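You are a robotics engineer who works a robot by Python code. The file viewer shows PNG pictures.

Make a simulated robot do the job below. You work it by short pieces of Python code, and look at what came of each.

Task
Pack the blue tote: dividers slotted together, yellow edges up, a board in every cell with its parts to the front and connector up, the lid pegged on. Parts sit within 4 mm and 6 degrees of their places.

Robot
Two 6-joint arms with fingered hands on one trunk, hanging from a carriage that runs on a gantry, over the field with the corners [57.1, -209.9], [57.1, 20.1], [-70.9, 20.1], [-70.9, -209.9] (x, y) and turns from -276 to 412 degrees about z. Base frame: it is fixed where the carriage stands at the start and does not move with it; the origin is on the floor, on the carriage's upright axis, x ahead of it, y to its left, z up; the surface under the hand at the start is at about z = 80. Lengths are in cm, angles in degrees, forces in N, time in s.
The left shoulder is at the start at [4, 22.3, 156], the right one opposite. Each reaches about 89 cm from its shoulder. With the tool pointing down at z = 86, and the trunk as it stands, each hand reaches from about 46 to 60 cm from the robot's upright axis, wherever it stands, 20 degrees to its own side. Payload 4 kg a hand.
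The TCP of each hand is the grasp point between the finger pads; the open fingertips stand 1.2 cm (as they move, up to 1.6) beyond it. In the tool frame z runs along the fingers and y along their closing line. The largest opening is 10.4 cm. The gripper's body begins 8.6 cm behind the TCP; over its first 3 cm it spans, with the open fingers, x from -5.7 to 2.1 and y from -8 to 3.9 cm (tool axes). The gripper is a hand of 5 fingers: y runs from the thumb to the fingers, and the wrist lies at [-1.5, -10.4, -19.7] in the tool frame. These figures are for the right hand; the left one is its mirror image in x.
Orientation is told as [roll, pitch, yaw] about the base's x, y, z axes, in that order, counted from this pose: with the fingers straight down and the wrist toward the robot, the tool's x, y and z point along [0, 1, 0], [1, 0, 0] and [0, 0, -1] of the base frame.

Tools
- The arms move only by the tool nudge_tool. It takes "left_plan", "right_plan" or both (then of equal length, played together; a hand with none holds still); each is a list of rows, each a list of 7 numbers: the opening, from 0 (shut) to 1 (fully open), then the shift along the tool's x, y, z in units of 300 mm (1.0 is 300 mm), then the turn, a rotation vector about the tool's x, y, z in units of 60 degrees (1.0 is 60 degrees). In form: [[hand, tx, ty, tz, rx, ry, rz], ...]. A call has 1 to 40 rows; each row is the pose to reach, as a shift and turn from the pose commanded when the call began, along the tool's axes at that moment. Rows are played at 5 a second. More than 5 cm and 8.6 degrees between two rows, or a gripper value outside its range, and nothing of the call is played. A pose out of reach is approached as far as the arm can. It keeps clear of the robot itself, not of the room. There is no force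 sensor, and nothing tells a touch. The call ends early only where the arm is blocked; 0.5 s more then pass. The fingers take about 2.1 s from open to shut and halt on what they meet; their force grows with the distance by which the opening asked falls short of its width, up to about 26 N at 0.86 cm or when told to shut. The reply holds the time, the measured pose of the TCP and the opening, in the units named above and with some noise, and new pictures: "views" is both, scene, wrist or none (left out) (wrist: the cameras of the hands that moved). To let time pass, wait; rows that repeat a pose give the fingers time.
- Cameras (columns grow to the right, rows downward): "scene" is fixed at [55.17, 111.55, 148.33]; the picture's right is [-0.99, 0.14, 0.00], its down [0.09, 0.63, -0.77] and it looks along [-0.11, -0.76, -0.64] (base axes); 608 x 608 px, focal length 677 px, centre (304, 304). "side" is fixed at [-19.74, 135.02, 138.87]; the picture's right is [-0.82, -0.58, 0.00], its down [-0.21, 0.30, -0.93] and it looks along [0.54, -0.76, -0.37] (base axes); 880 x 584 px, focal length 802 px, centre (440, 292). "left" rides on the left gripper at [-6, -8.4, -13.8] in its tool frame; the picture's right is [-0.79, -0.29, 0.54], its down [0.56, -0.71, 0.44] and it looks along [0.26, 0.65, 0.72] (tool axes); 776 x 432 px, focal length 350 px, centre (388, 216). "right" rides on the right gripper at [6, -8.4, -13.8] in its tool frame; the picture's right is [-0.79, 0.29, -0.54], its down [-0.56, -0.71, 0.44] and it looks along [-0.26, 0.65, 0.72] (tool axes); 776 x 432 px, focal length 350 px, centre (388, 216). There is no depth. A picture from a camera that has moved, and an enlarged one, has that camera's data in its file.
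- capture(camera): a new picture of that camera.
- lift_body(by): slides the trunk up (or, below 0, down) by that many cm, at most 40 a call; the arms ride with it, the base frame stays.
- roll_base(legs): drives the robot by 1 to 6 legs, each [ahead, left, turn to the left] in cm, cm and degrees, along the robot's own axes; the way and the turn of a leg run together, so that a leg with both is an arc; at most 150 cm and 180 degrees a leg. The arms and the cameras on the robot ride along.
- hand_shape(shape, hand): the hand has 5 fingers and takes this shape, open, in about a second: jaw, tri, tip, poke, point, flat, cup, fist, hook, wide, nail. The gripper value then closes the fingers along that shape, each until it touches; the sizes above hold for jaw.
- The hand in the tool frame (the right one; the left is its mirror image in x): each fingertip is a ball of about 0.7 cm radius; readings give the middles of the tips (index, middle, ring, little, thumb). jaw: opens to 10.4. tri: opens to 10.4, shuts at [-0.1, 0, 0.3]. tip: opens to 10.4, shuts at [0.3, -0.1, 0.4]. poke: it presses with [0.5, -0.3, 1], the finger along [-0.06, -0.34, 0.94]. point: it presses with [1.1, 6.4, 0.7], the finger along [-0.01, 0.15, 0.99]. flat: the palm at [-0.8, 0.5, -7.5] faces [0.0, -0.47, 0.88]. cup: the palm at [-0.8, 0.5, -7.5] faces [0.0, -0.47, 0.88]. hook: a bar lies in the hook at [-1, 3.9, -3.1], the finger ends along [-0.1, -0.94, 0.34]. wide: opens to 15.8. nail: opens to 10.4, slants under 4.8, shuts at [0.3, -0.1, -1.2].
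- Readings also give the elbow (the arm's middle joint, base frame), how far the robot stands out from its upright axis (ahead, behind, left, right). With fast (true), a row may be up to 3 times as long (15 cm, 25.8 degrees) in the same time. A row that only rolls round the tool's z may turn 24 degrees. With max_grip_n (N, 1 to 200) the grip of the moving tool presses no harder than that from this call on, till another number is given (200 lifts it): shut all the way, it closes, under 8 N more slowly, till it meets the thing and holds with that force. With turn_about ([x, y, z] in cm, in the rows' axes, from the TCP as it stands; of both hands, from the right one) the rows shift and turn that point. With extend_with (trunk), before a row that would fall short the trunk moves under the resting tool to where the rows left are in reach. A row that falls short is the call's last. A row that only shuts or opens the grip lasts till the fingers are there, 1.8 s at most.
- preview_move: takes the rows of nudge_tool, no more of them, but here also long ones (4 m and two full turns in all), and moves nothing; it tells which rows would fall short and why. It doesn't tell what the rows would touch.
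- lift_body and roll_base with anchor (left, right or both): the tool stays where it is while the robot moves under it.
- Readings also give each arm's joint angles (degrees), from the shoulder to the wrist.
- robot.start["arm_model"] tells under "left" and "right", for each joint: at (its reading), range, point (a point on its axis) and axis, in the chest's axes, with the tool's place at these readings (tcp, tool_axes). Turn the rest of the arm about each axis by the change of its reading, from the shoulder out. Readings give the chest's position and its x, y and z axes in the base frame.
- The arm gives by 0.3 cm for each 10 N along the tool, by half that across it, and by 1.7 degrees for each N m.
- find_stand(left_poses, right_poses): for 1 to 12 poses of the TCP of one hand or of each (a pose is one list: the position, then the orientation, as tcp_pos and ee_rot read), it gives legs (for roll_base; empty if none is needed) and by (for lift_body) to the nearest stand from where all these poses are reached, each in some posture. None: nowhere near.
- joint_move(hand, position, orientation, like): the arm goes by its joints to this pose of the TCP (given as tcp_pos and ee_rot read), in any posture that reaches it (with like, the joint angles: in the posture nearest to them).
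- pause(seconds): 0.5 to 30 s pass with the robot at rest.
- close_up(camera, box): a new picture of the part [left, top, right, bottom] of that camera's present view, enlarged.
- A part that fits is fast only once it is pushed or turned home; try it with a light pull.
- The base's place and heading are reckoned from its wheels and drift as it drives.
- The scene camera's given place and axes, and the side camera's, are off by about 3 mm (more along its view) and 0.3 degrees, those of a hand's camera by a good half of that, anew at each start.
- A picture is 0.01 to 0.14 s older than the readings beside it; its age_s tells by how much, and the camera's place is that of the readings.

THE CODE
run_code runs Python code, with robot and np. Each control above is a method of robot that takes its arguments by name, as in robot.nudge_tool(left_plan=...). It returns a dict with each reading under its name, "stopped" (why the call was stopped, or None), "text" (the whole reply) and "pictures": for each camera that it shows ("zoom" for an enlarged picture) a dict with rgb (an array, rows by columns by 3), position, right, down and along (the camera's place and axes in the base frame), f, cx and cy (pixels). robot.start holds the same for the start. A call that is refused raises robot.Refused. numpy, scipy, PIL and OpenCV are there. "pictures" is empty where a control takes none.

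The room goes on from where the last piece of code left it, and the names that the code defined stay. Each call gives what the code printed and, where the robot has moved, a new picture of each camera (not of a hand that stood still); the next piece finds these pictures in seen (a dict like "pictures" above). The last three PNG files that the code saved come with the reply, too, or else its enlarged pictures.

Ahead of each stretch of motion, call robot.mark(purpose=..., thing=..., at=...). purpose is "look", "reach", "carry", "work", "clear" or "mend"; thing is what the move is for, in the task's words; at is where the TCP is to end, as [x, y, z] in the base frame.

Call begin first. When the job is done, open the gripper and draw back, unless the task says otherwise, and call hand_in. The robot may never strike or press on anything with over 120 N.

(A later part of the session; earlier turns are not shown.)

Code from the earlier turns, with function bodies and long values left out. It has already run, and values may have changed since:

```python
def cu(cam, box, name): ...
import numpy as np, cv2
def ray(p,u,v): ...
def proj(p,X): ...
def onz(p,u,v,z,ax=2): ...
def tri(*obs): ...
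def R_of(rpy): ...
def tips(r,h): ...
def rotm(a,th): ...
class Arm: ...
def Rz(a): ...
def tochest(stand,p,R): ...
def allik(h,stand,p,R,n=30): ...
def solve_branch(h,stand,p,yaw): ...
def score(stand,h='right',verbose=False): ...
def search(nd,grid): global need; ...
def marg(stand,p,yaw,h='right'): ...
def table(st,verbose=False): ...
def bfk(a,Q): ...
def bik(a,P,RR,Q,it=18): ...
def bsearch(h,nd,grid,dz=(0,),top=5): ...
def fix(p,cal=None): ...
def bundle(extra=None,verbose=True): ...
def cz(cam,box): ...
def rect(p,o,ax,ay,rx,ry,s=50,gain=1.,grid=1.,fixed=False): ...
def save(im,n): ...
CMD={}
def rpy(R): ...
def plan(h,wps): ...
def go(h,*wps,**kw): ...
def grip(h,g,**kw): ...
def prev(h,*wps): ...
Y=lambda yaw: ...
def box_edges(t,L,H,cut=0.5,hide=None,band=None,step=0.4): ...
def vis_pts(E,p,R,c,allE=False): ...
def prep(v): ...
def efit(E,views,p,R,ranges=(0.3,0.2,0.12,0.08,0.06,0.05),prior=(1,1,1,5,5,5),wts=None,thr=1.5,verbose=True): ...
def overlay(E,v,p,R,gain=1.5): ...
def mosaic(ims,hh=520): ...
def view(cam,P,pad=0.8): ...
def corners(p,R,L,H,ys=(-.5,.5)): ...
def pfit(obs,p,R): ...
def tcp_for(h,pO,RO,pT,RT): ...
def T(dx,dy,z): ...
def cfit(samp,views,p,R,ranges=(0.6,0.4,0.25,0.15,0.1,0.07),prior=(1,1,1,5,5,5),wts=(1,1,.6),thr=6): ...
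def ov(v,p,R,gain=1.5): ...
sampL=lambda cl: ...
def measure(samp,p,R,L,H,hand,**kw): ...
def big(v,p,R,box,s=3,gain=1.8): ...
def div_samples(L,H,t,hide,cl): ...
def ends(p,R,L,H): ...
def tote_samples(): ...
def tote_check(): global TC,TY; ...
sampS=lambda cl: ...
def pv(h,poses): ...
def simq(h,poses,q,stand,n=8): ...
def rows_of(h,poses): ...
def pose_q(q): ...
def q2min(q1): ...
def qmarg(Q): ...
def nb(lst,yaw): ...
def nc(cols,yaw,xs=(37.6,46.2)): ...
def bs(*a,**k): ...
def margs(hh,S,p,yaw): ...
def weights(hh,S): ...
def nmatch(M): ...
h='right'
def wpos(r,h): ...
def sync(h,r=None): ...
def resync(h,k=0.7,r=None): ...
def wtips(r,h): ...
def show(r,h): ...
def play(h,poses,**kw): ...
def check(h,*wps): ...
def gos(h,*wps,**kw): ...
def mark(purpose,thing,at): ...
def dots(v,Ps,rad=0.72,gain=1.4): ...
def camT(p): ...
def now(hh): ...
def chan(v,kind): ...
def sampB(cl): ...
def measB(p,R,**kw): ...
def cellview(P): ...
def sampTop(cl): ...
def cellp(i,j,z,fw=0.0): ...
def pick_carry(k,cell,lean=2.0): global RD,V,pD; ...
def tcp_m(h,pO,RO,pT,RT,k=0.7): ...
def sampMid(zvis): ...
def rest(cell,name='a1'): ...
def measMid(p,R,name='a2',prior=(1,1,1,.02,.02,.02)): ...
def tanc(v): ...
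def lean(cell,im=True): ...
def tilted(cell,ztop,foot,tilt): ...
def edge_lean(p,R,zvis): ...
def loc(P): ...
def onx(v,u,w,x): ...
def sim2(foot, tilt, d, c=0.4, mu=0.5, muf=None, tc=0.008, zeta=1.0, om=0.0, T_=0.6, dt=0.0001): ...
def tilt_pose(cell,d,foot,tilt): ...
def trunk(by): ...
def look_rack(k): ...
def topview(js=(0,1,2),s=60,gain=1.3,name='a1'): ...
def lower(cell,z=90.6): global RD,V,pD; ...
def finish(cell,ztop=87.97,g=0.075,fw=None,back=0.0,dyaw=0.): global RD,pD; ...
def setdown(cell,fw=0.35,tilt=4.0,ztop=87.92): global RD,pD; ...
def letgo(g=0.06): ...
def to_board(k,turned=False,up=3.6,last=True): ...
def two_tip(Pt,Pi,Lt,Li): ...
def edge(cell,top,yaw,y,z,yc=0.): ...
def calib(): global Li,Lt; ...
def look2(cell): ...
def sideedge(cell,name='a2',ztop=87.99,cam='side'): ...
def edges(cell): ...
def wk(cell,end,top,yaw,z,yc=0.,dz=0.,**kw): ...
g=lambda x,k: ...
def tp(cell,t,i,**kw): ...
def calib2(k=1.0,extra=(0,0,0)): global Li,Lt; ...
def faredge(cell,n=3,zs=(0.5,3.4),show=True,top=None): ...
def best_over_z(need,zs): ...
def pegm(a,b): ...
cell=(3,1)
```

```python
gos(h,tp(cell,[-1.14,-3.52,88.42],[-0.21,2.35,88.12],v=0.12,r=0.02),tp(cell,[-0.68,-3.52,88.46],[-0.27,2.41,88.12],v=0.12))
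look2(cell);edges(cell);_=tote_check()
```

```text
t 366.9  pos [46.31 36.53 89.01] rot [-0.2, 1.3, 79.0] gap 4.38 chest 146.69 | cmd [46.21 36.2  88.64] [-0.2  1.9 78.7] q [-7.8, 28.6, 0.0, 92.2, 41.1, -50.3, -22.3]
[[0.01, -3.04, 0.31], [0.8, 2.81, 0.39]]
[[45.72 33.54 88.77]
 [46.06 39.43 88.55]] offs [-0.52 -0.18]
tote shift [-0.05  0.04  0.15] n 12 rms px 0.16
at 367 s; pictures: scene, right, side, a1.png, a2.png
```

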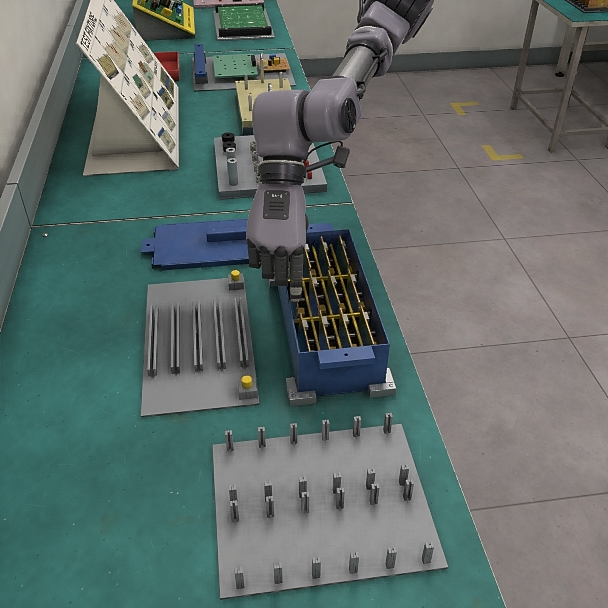

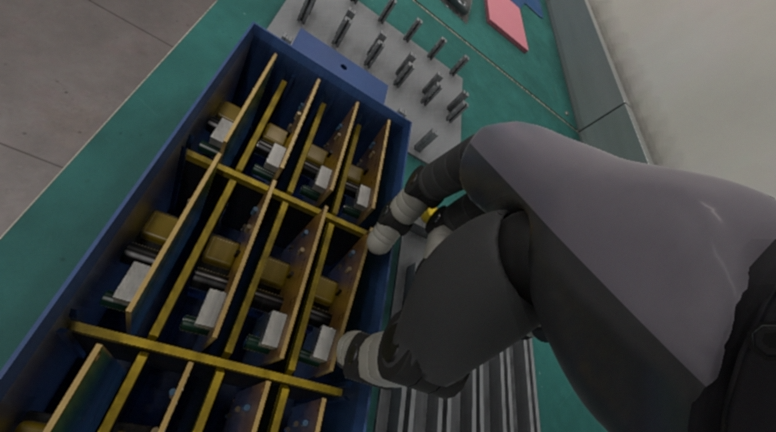

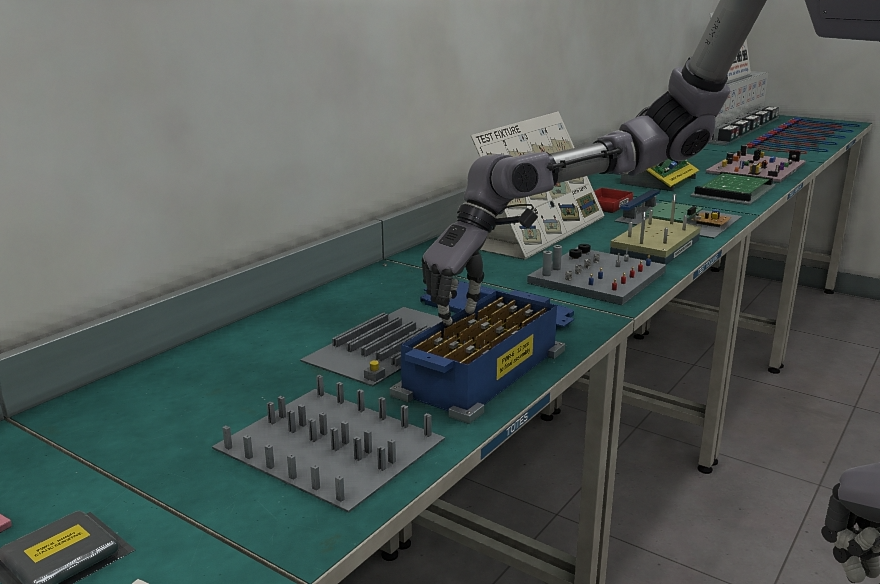

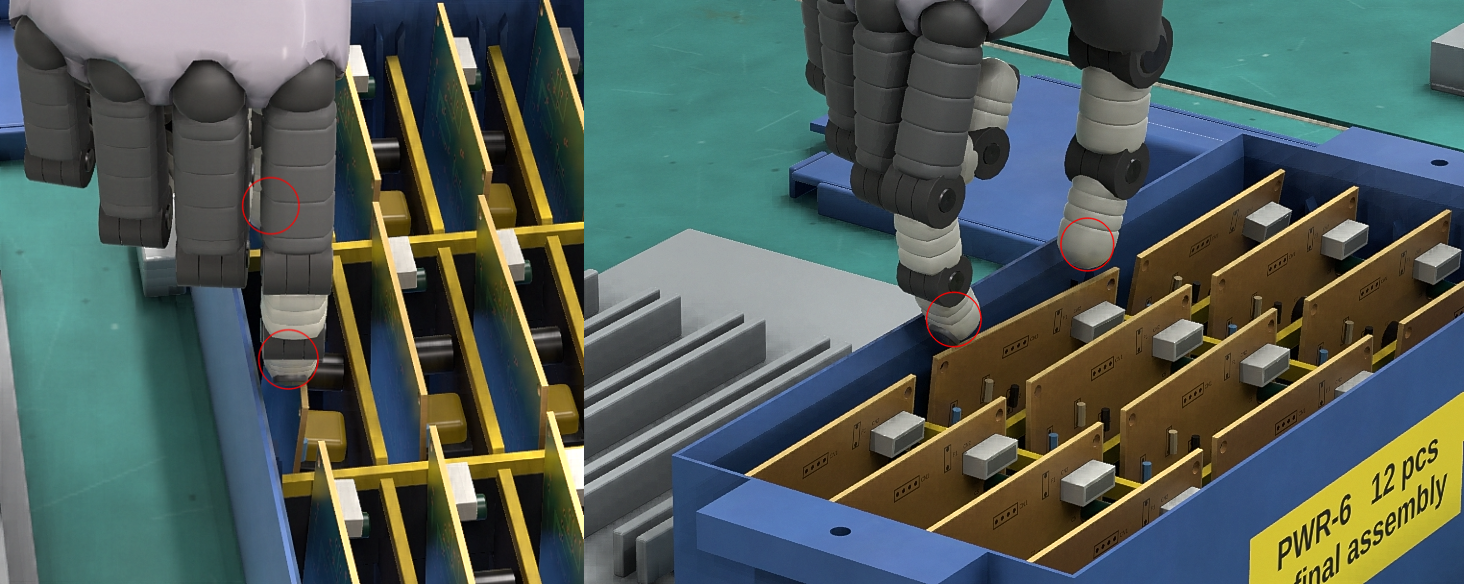

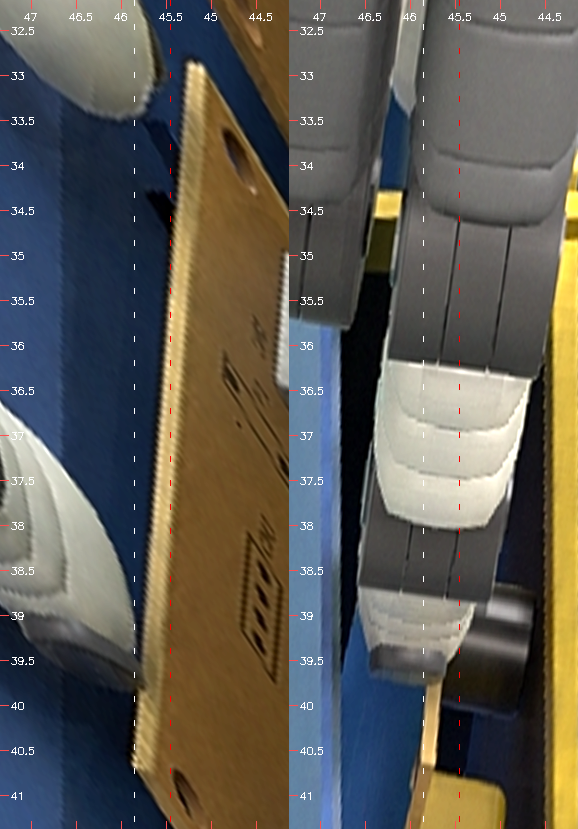

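```python
p,R=CMD[h]
Lt0,Li0=np.array([0,-2.22,0.27]),np.array([0.73,2.12,0.38])
Lt,Li=Lt0.copy(),Li0.copy()
gos(h,dict(p=p+[-0.1,0,1.0],v=0.4,r=0.1),tp(cell,[-1.15,-3.45,89.25],[-0.2,0.84,89.1],g=0.28,v=0.5,r=0.05),tp(cell,[-1.15,-3.45,89.05],[-0.2,0.84,88.88],v=0.3))
look2(cell);edges(cell)
```

```text
t 368.6  pos [46.03 35.39 89.18] rot [0.0, 0.8, 68.2] gap 2.95 chest 146.69 | cmd [45.93 35.37 89.29] [-0.1  0.8 68. ] q [-11.5, 27.1, 0.0, 95.2, 30.8, -47.0, -6.8]
[[0.08, -1.8, 0.17], [0.67, 1.59, 0.33]]
[[45.29 33.75 89.04]
 [46.   37.11 88.83]] offs [-0.96 -0.25]
at 369 s; pictures: scene, right, side, a1.png, a2.png
```

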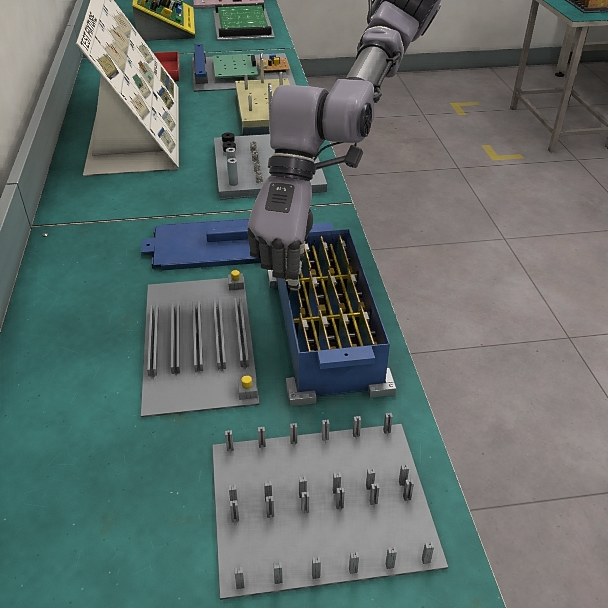

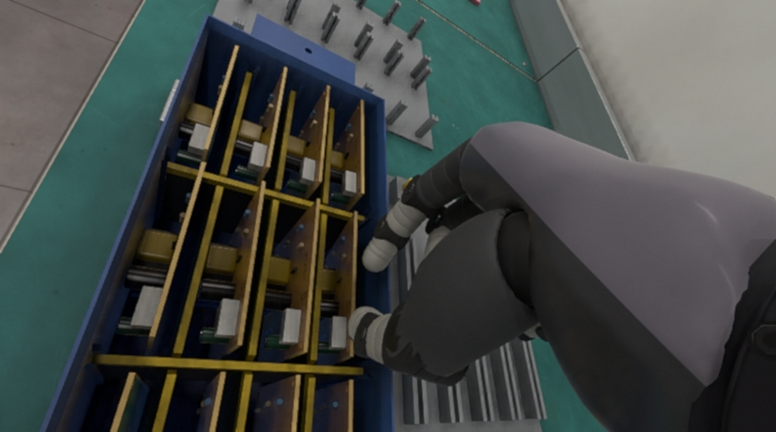

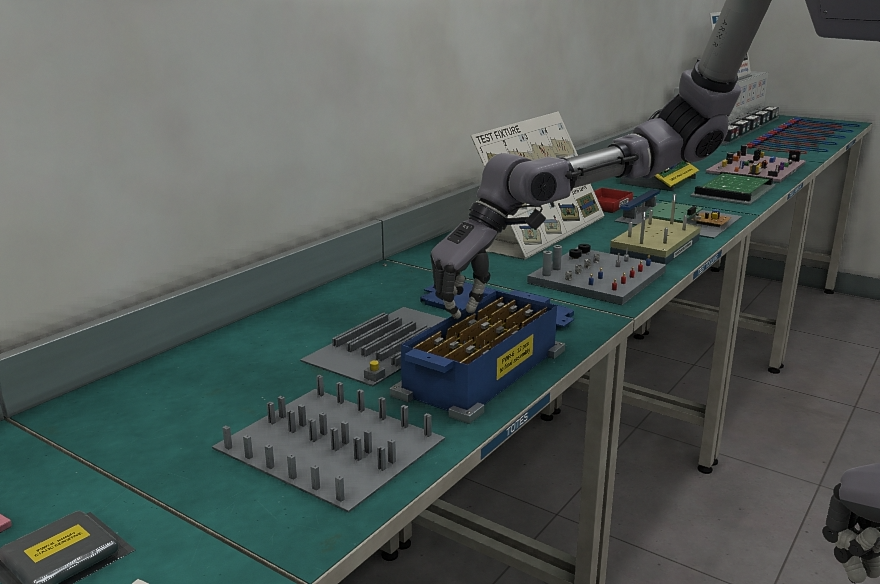

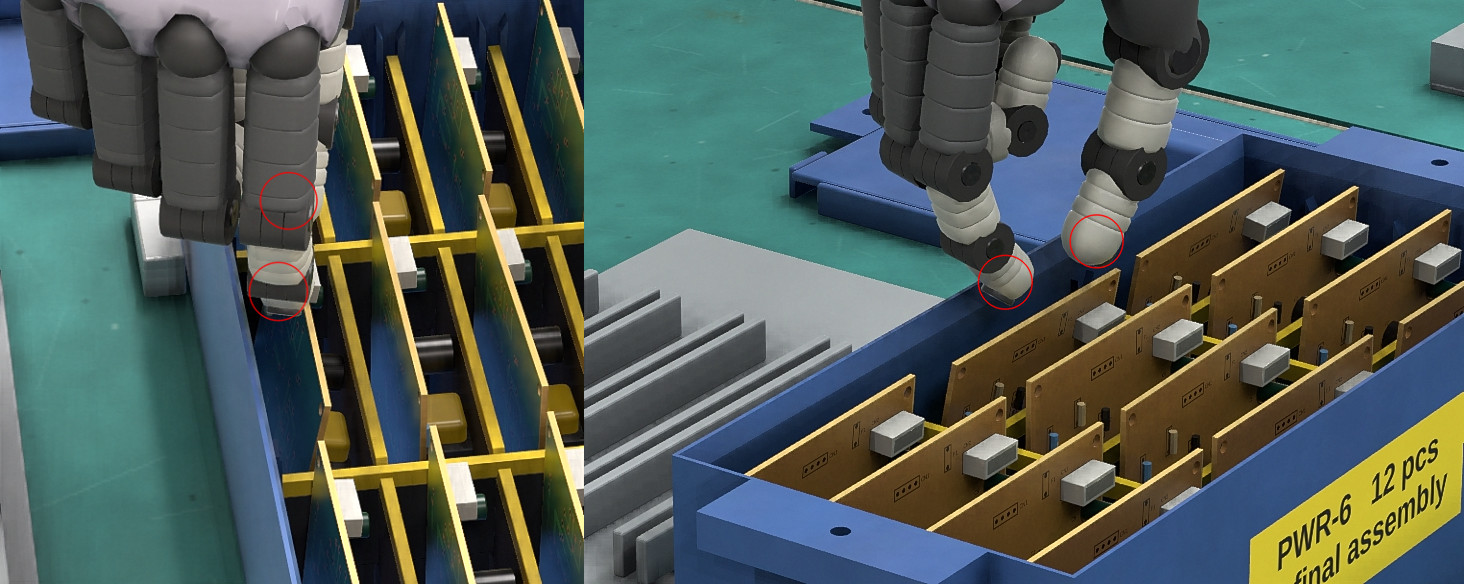

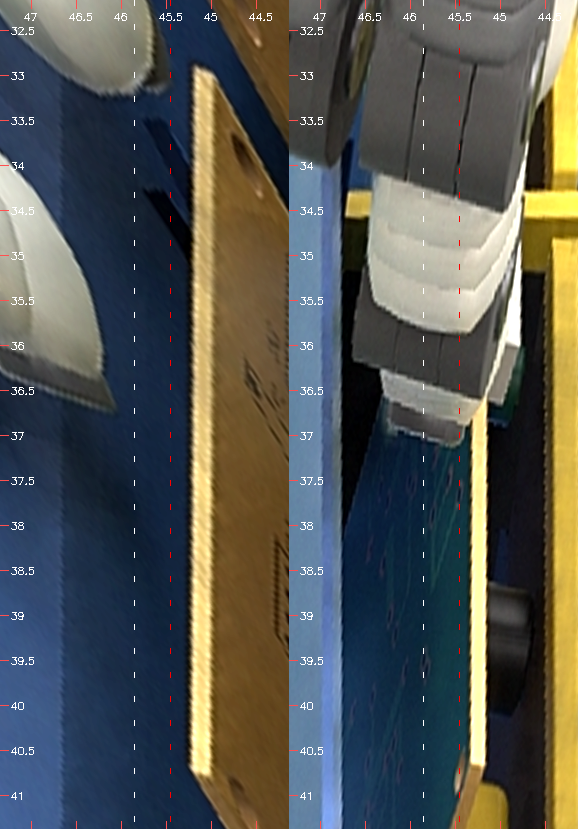

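```python
Lt0,Li0=np.array([0.03,-1.8,0.22]),np.array([0.68,1.62,0.35]);Lt,Li=Lt0.copy(),Li0.copy()
gos(h,tp(cell,[-0.9,-3.35,89.3],[-0.7,0.1,89.25],v=0.6,r=0.1),tp(cell,[-0.33,-3.3,89.2],[-2.1,-0.3,89.2],v=0.6,r=0.1),tp(cell,[-0.35,-3.3,88.25],[-2.1,-0.3,88.25],v=0.4,r=0.05),tp(cell,[-0.34,-3.3,88.25],[-1.4,0.0,88.25],v=0.15))
look2(cell);edges(cell)
```

```text
t 371.4  pos [45.8  35.27 88.47] rot [0.2, -1.9, 97.3] gap 2.91 chest 146.69 | cmd [45.72 35.24 88.54] [ 0.4 -2.1 97. ] q [-7.0, 34.0, 0.0, 88.1, 63.1, -52.6, -49.2]
[[-0.01, -2.31, 0.29], [0.69, 2.08, 0.42]]
[[46.1  32.99 88.1 ]
 [44.85 37.26 88.12]] offs [-0.15 -1.4 ]
at 371 s; pictures: scene, right, side, a1.png, a2.png
```

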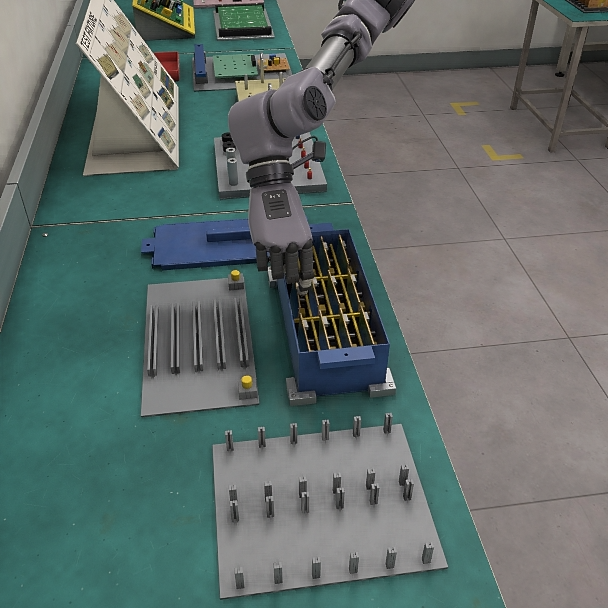

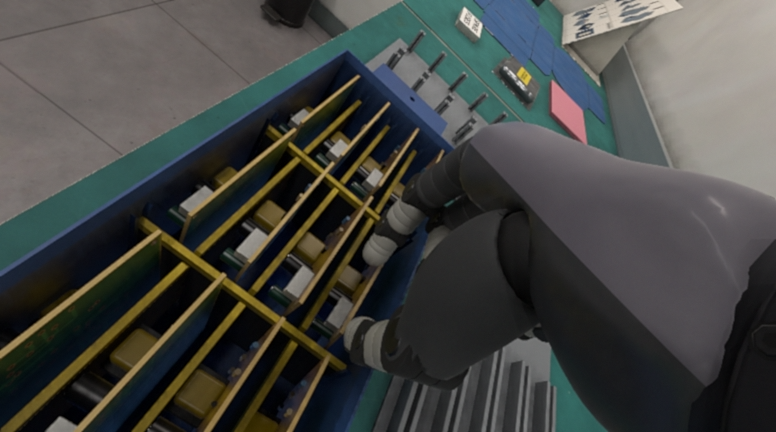

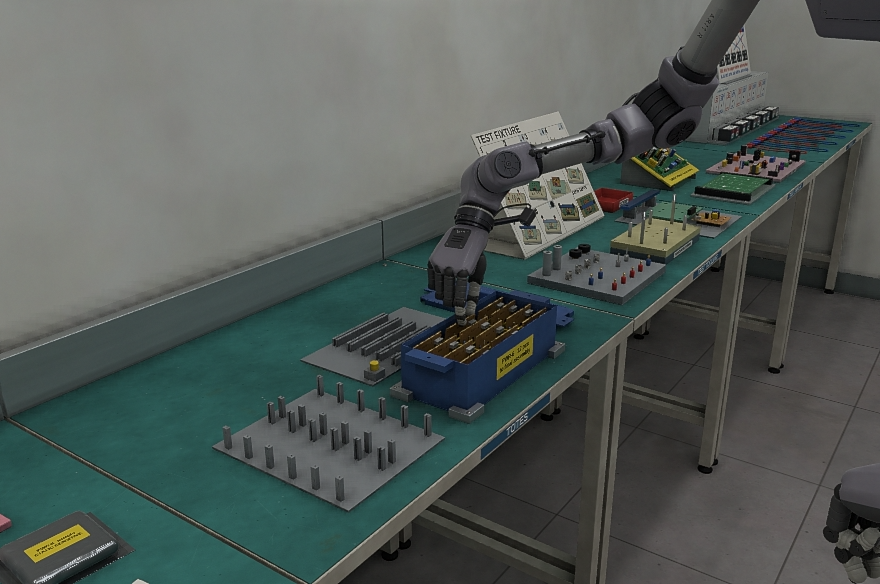

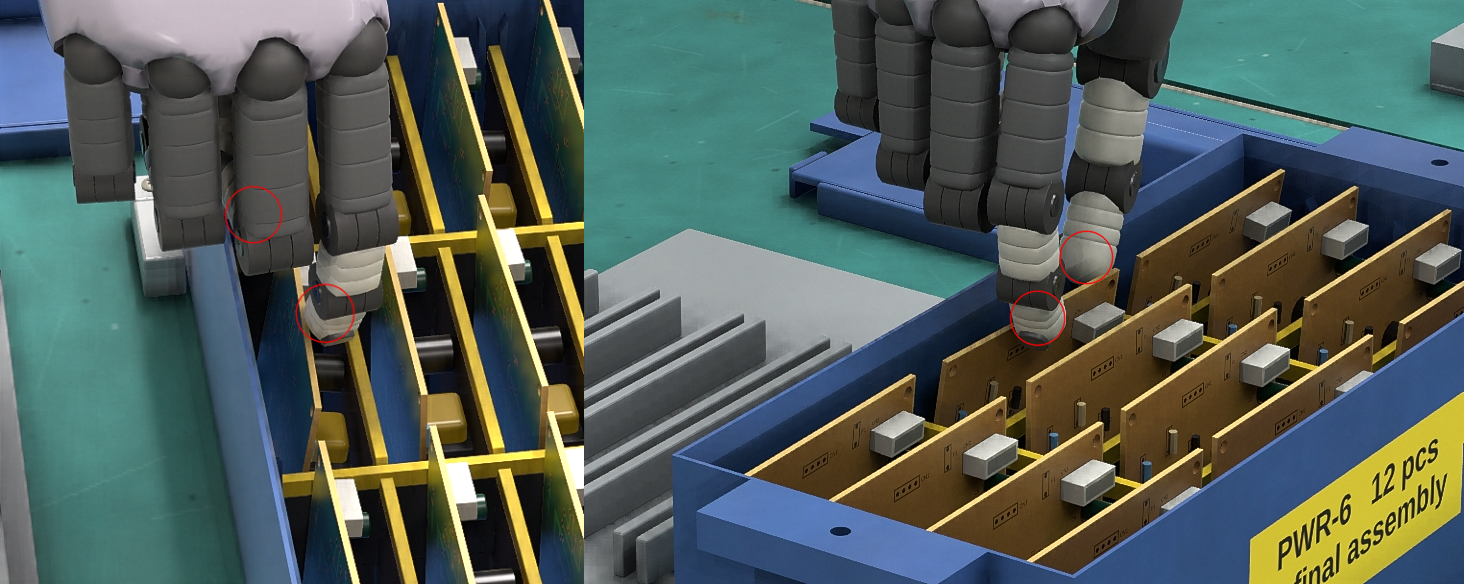

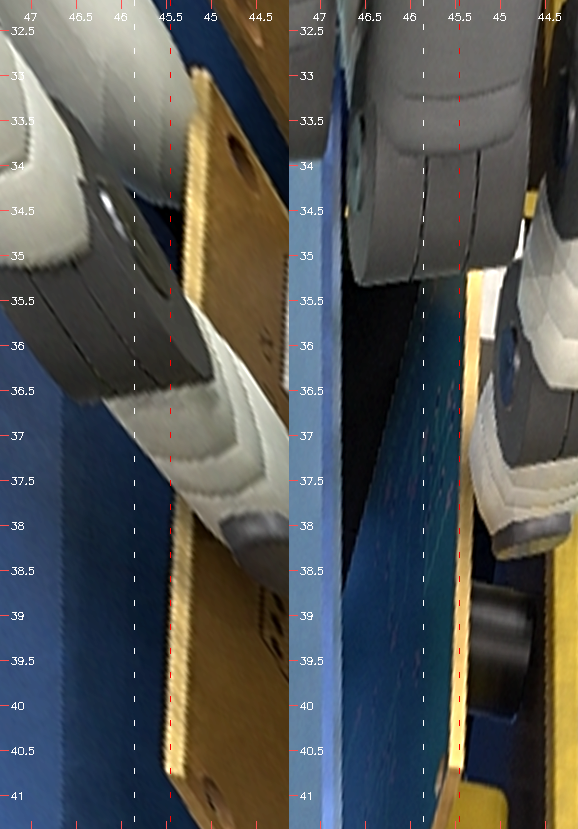

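```python
Lt0,Li0=np.array([0,-2.28,0.27]),np.array([0.70,2.1,0.40]);Lt,Li=Lt0.copy(),Li0.copy()
def curtips(cell):
    p,R=CMD[h];P=cellp(*cell,0.);return p+R@Lt-P,p+R@Li-P
t_,i_=curtips(cell);print(t_,i_)
gos(h,tp(cell,t_+[0.01,0,0],i_+[0.19,0.04,0],v=0.12))
look2(cell);edges(cell)
```

```text
[-0.25 -3.78 88.18] [-1.48  0.48 88.22]
t 372.2  pos [45.93 35.23 88.44] rot [0.2, -2.0, 94.9] gap 2.97 chest 146.69 | cmd [45.83 35.24 88.54] [ 0.3 -2.1 94.7] q [-7.5, 33.8, 0.0, 88.5, 61.7, -51.3, -46.6]
[[-0.01, -2.31, 0.29], [0.69, 2.08, 0.42]]
[[46.14 32.94 88.07]
 [45.06 37.26 88.1 ]] offs [-0.11 -1.19]
at 372 s; pictures: scene, side, a1.png, a2.png
```

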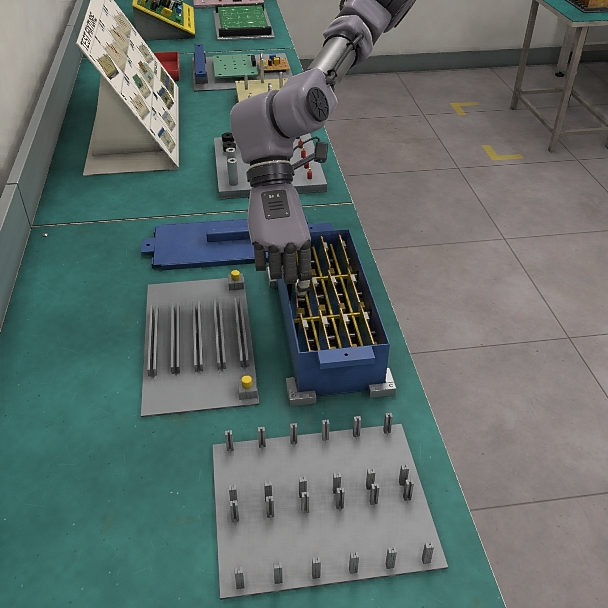

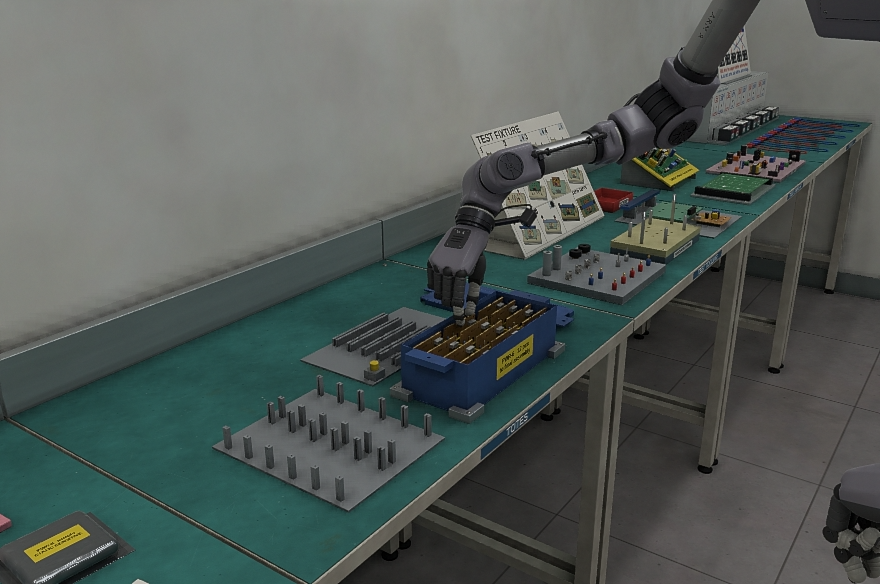

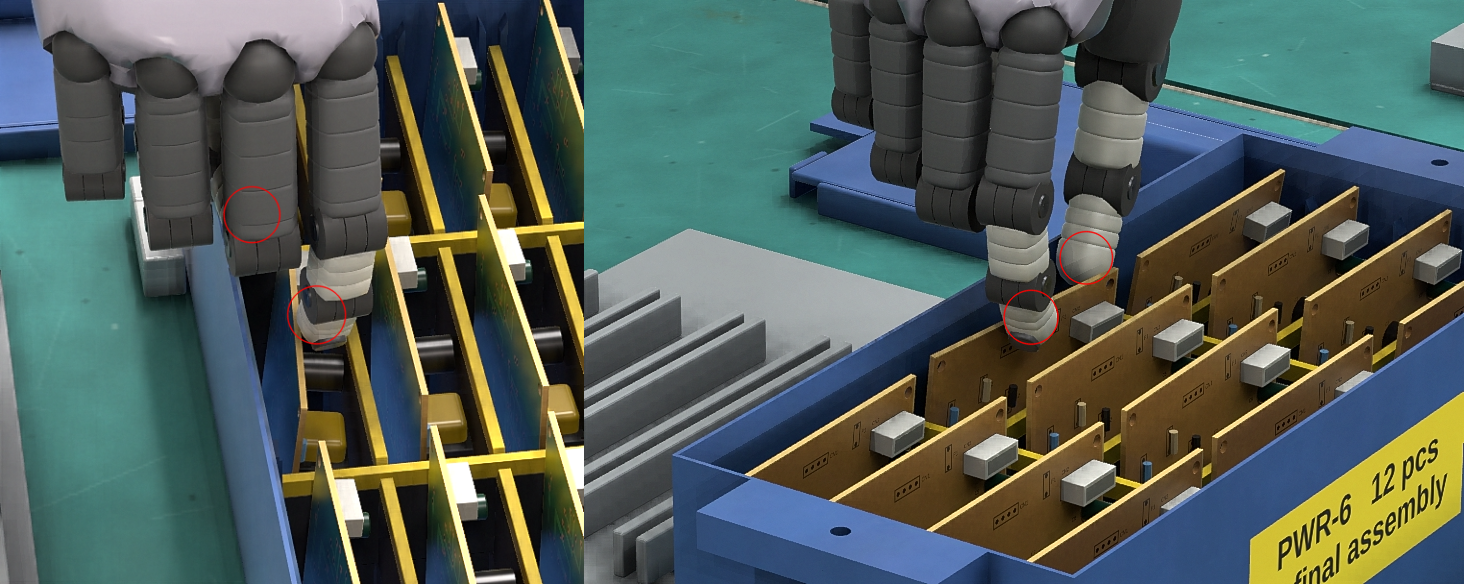

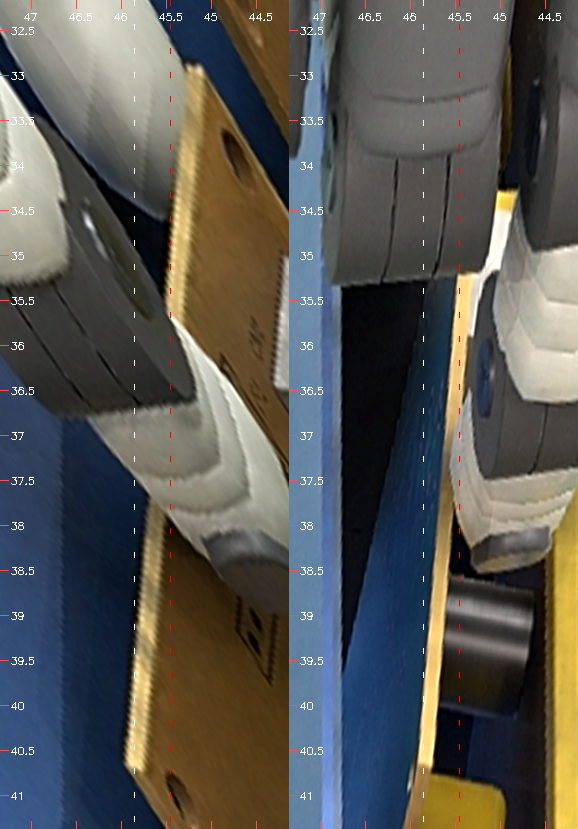

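```python
t_,i_=curtips(cell)
gos(h,tp(cell,t_+[0,0,0.6],i_+[-0.2,0,0.6],v=0.25,r=0.05),tp(cell,t_+[-0.05,0,1.1],i_+[-0.15,0,1.05],v=0.5,r=0.1),tp(cell,[-1.1,-3.4,89.35],[-0.06,0.92,89.15],v=0.6,r=0.1),tp(cell,[-1.1,-3.4,89.2],[-0.06,0.92,88.92],v=0.3))
look2(cell);edges(cell)
```

```text
t 374.6  pos [46.03 35.59 89.28] rot [-0.3, 1.7, 67.5] gap 3.0 chest 146.69 | cmd [46.03 35.48 89.39] [-0.3  1.9 67.4] q [-10.7, 26.5, 0.0, 94.9, 29.6, -48.5, -6.0]
[[-0.01, -2.31, 0.29], [0.69, 2.08, 0.42]]
[[45.15 33.44 89.06]
 [46.19 37.76 88.79]] offs [-1.09 -0.06]
at 375 s; pictures: scene, right, side, a1.png, a2.png
```

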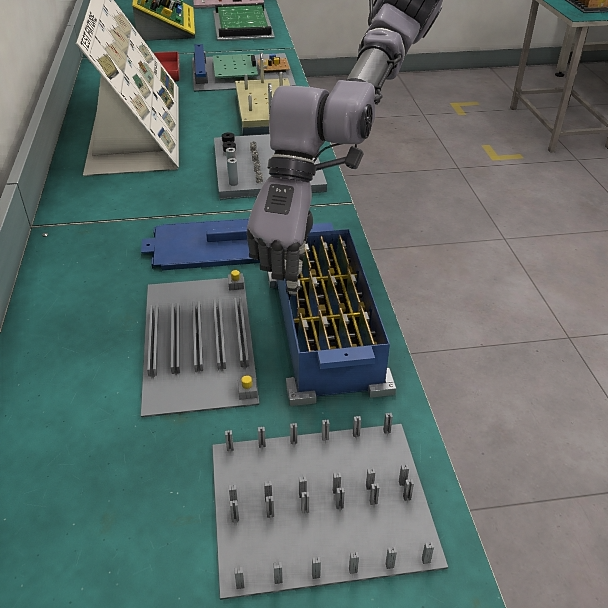

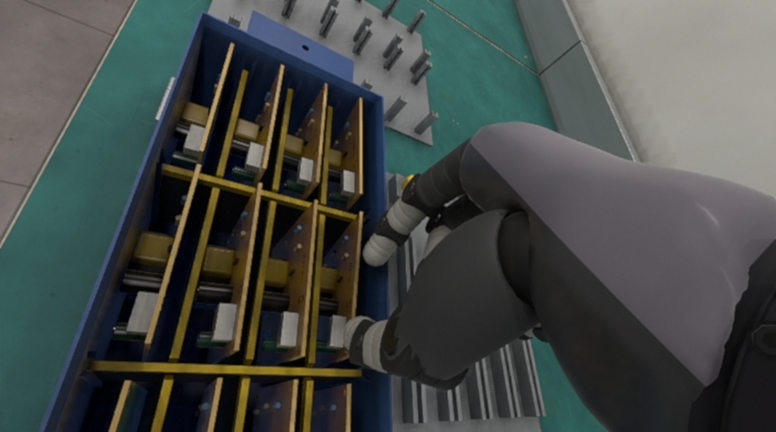

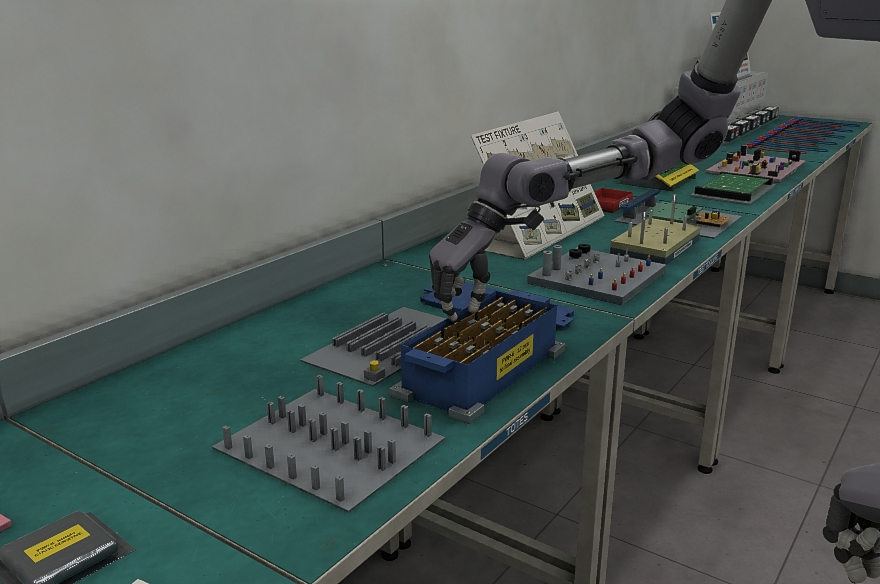

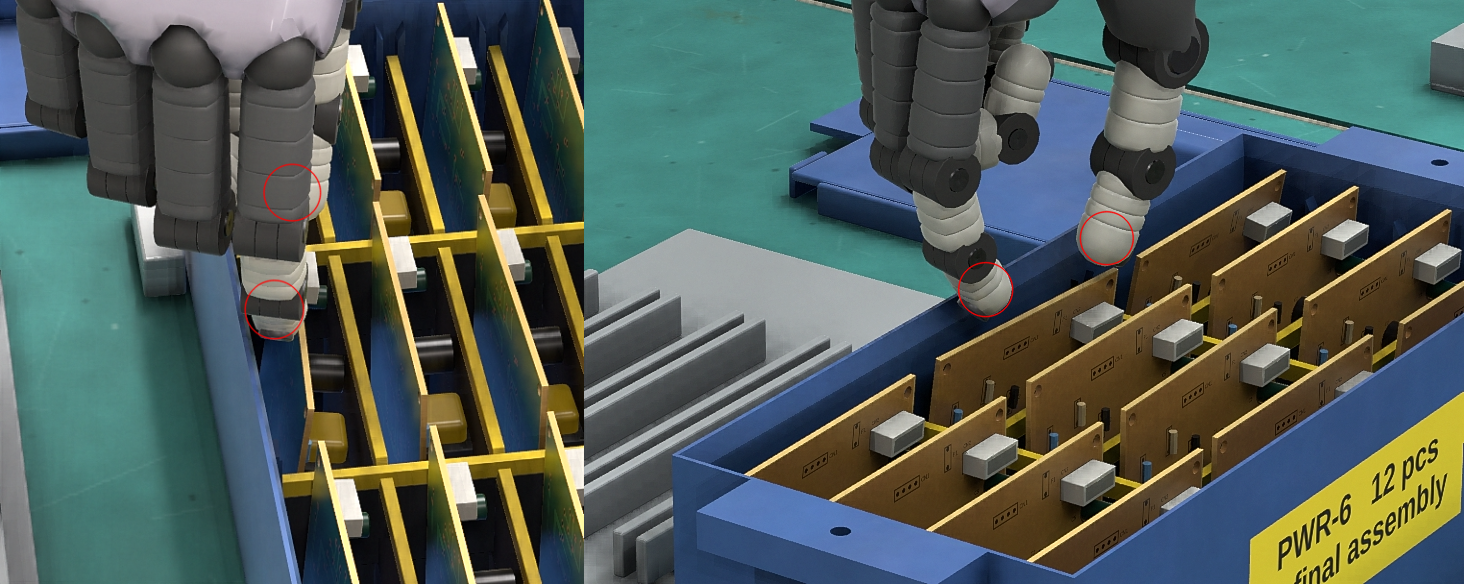

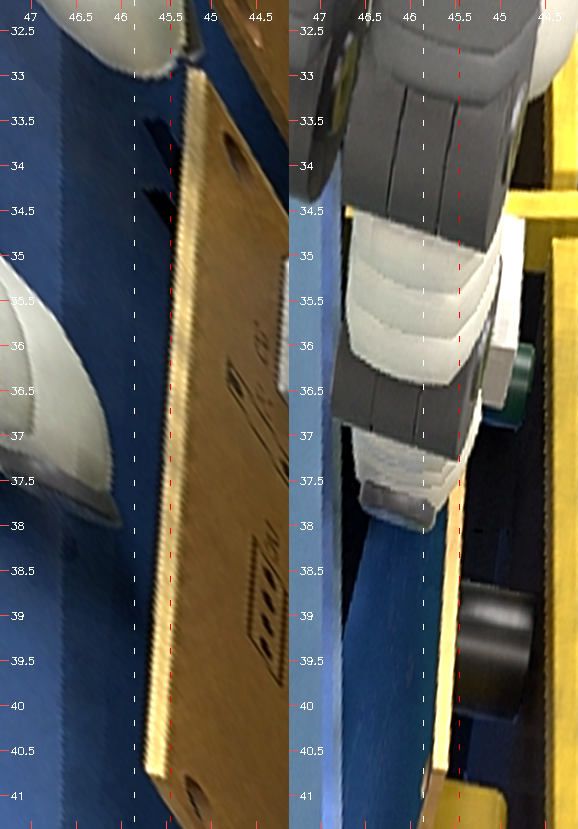

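```python
gos(h,tp(cell,[-1.07,-3.4,88.85],[-0.06,0.92,88.57],v=0.25,r=0.03),tp(cell,[-1.07,-3.4,88.47],[-0.08,0.92,88.17],v=0.2,r=0.02),tp(cell,[-0.62,-3.4,88.5],[-0.11,1.0,88.2],v=0.11))
look2(cell);edges(cell);_=tote_check()
```

```text
t 376.5  pos [46.52 35.77 89.03] rot [-0.7, 2.1, 74.1] gap 2.71 chest 146.69 | cmd [46.25 35.57 88.68] [-0.3  2.2 74.3] q [-9.0, 27.8, 0.0, 93.1, 35.8, -49.6, -15.6]
[[-0.01, -2.29, 0.37], [0.69, 2.08, 0.42]]
[[45.9  33.55 88.74]
 [46.43 37.94 88.53]] offs [-0.34  0.18]
tote shift [-0.05  0.04  0.16] n 12 rms px 0.16
at 376 s; pictures: scene, right, side, a1.png, a2.png
```

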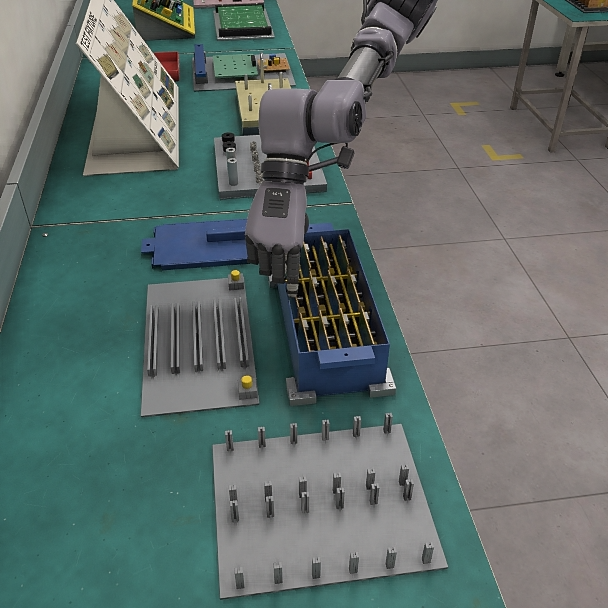

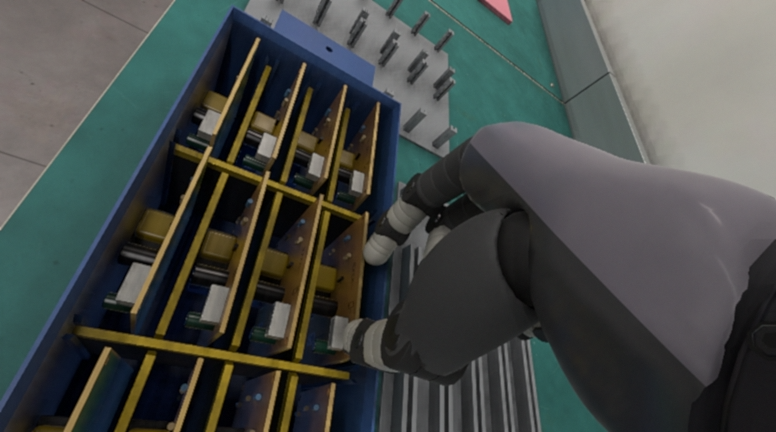

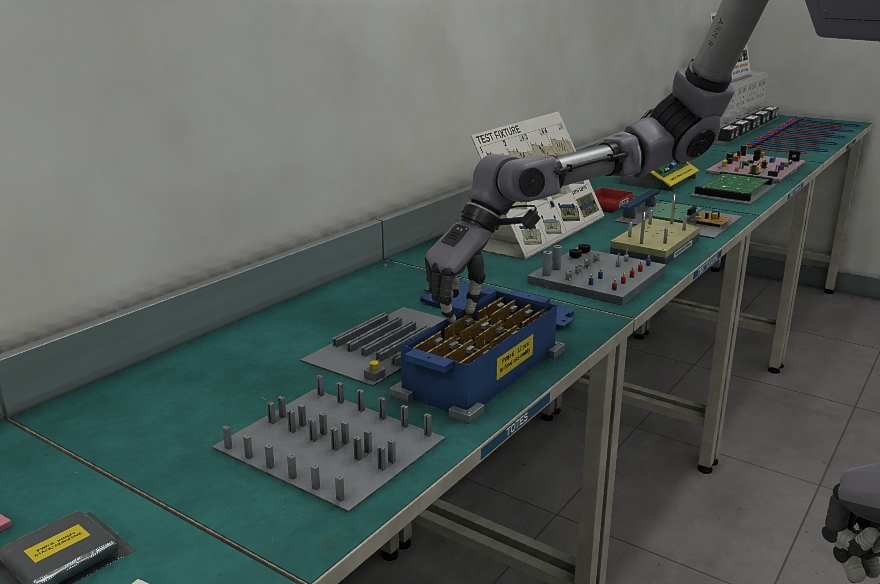

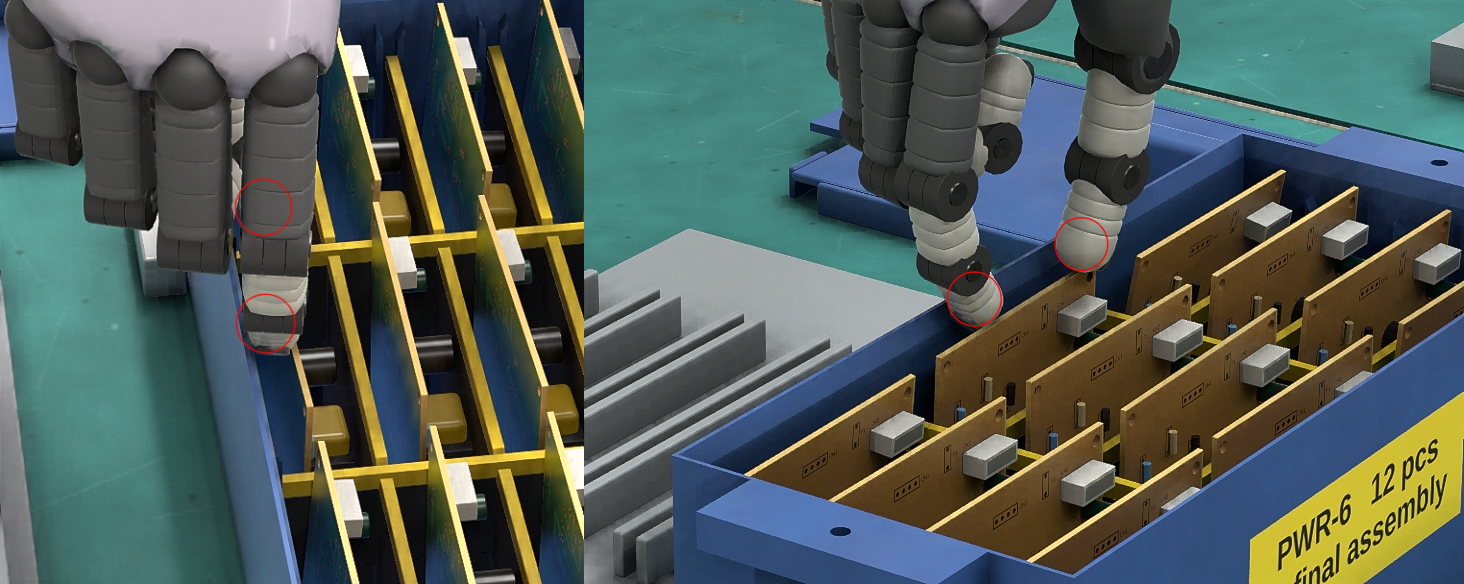

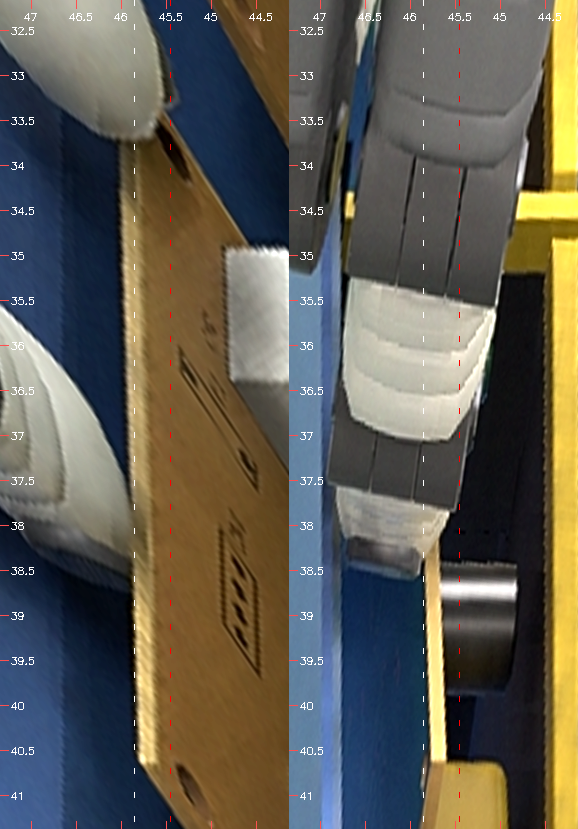

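```python
p,R=CMD[h];cell=(3,0)
mark('mend','board',tp(cell,[-0.3,-3.35,88.25],[-1.3,0.9,88.25])['p'])
gos(h,dict(p=p+[-0.07,0,0.3],v=0.1,r=0.02),dict(p=p+[-0.07,0,0.8],v=0.2,r=0.05),dict(p=p+[-0.2,-0.5,1.9],v=0.8,r=0.3),tp(cell,[-0.27,-3.35,90.2],[-2.05,0.65,90.2],v=2.5,r=0.4),tp(cell,[-0.27,-3.35,89.15],[-2.05,0.65,89.15],v=0.7))
look2(cell);edges(cell);save(lean((3,1)),'a3')
```

```text
t 379.6  pos [45.52 26.76 89.38] rot [0.2, -1.5, 104.8] gap 2.68 chest 146.69 | cmd [45.42 26.77 89.49] [  0.3  -1.7 104.9] q [-20.2, 47.9, 0.0, 93.0, 82.0, -46.8, -60.2]
[[0.07, -2.38, 0.3], [0.69, 2.08, 0.42]]
[[46.06 24.45 89.02]
 [44.32 28.6  89.02]] offs [-0.21 -1.94]
(3, 1) {'top': -0.84, 'y': 0.04, 'yaw': -0.27, 'lean_edge': 6.51, 'lean_corner': 8.41, 'lean_from_top': 6.75}
at 380 s; pictures: scene, right, side, a1.png, a2.png, a3.png
```

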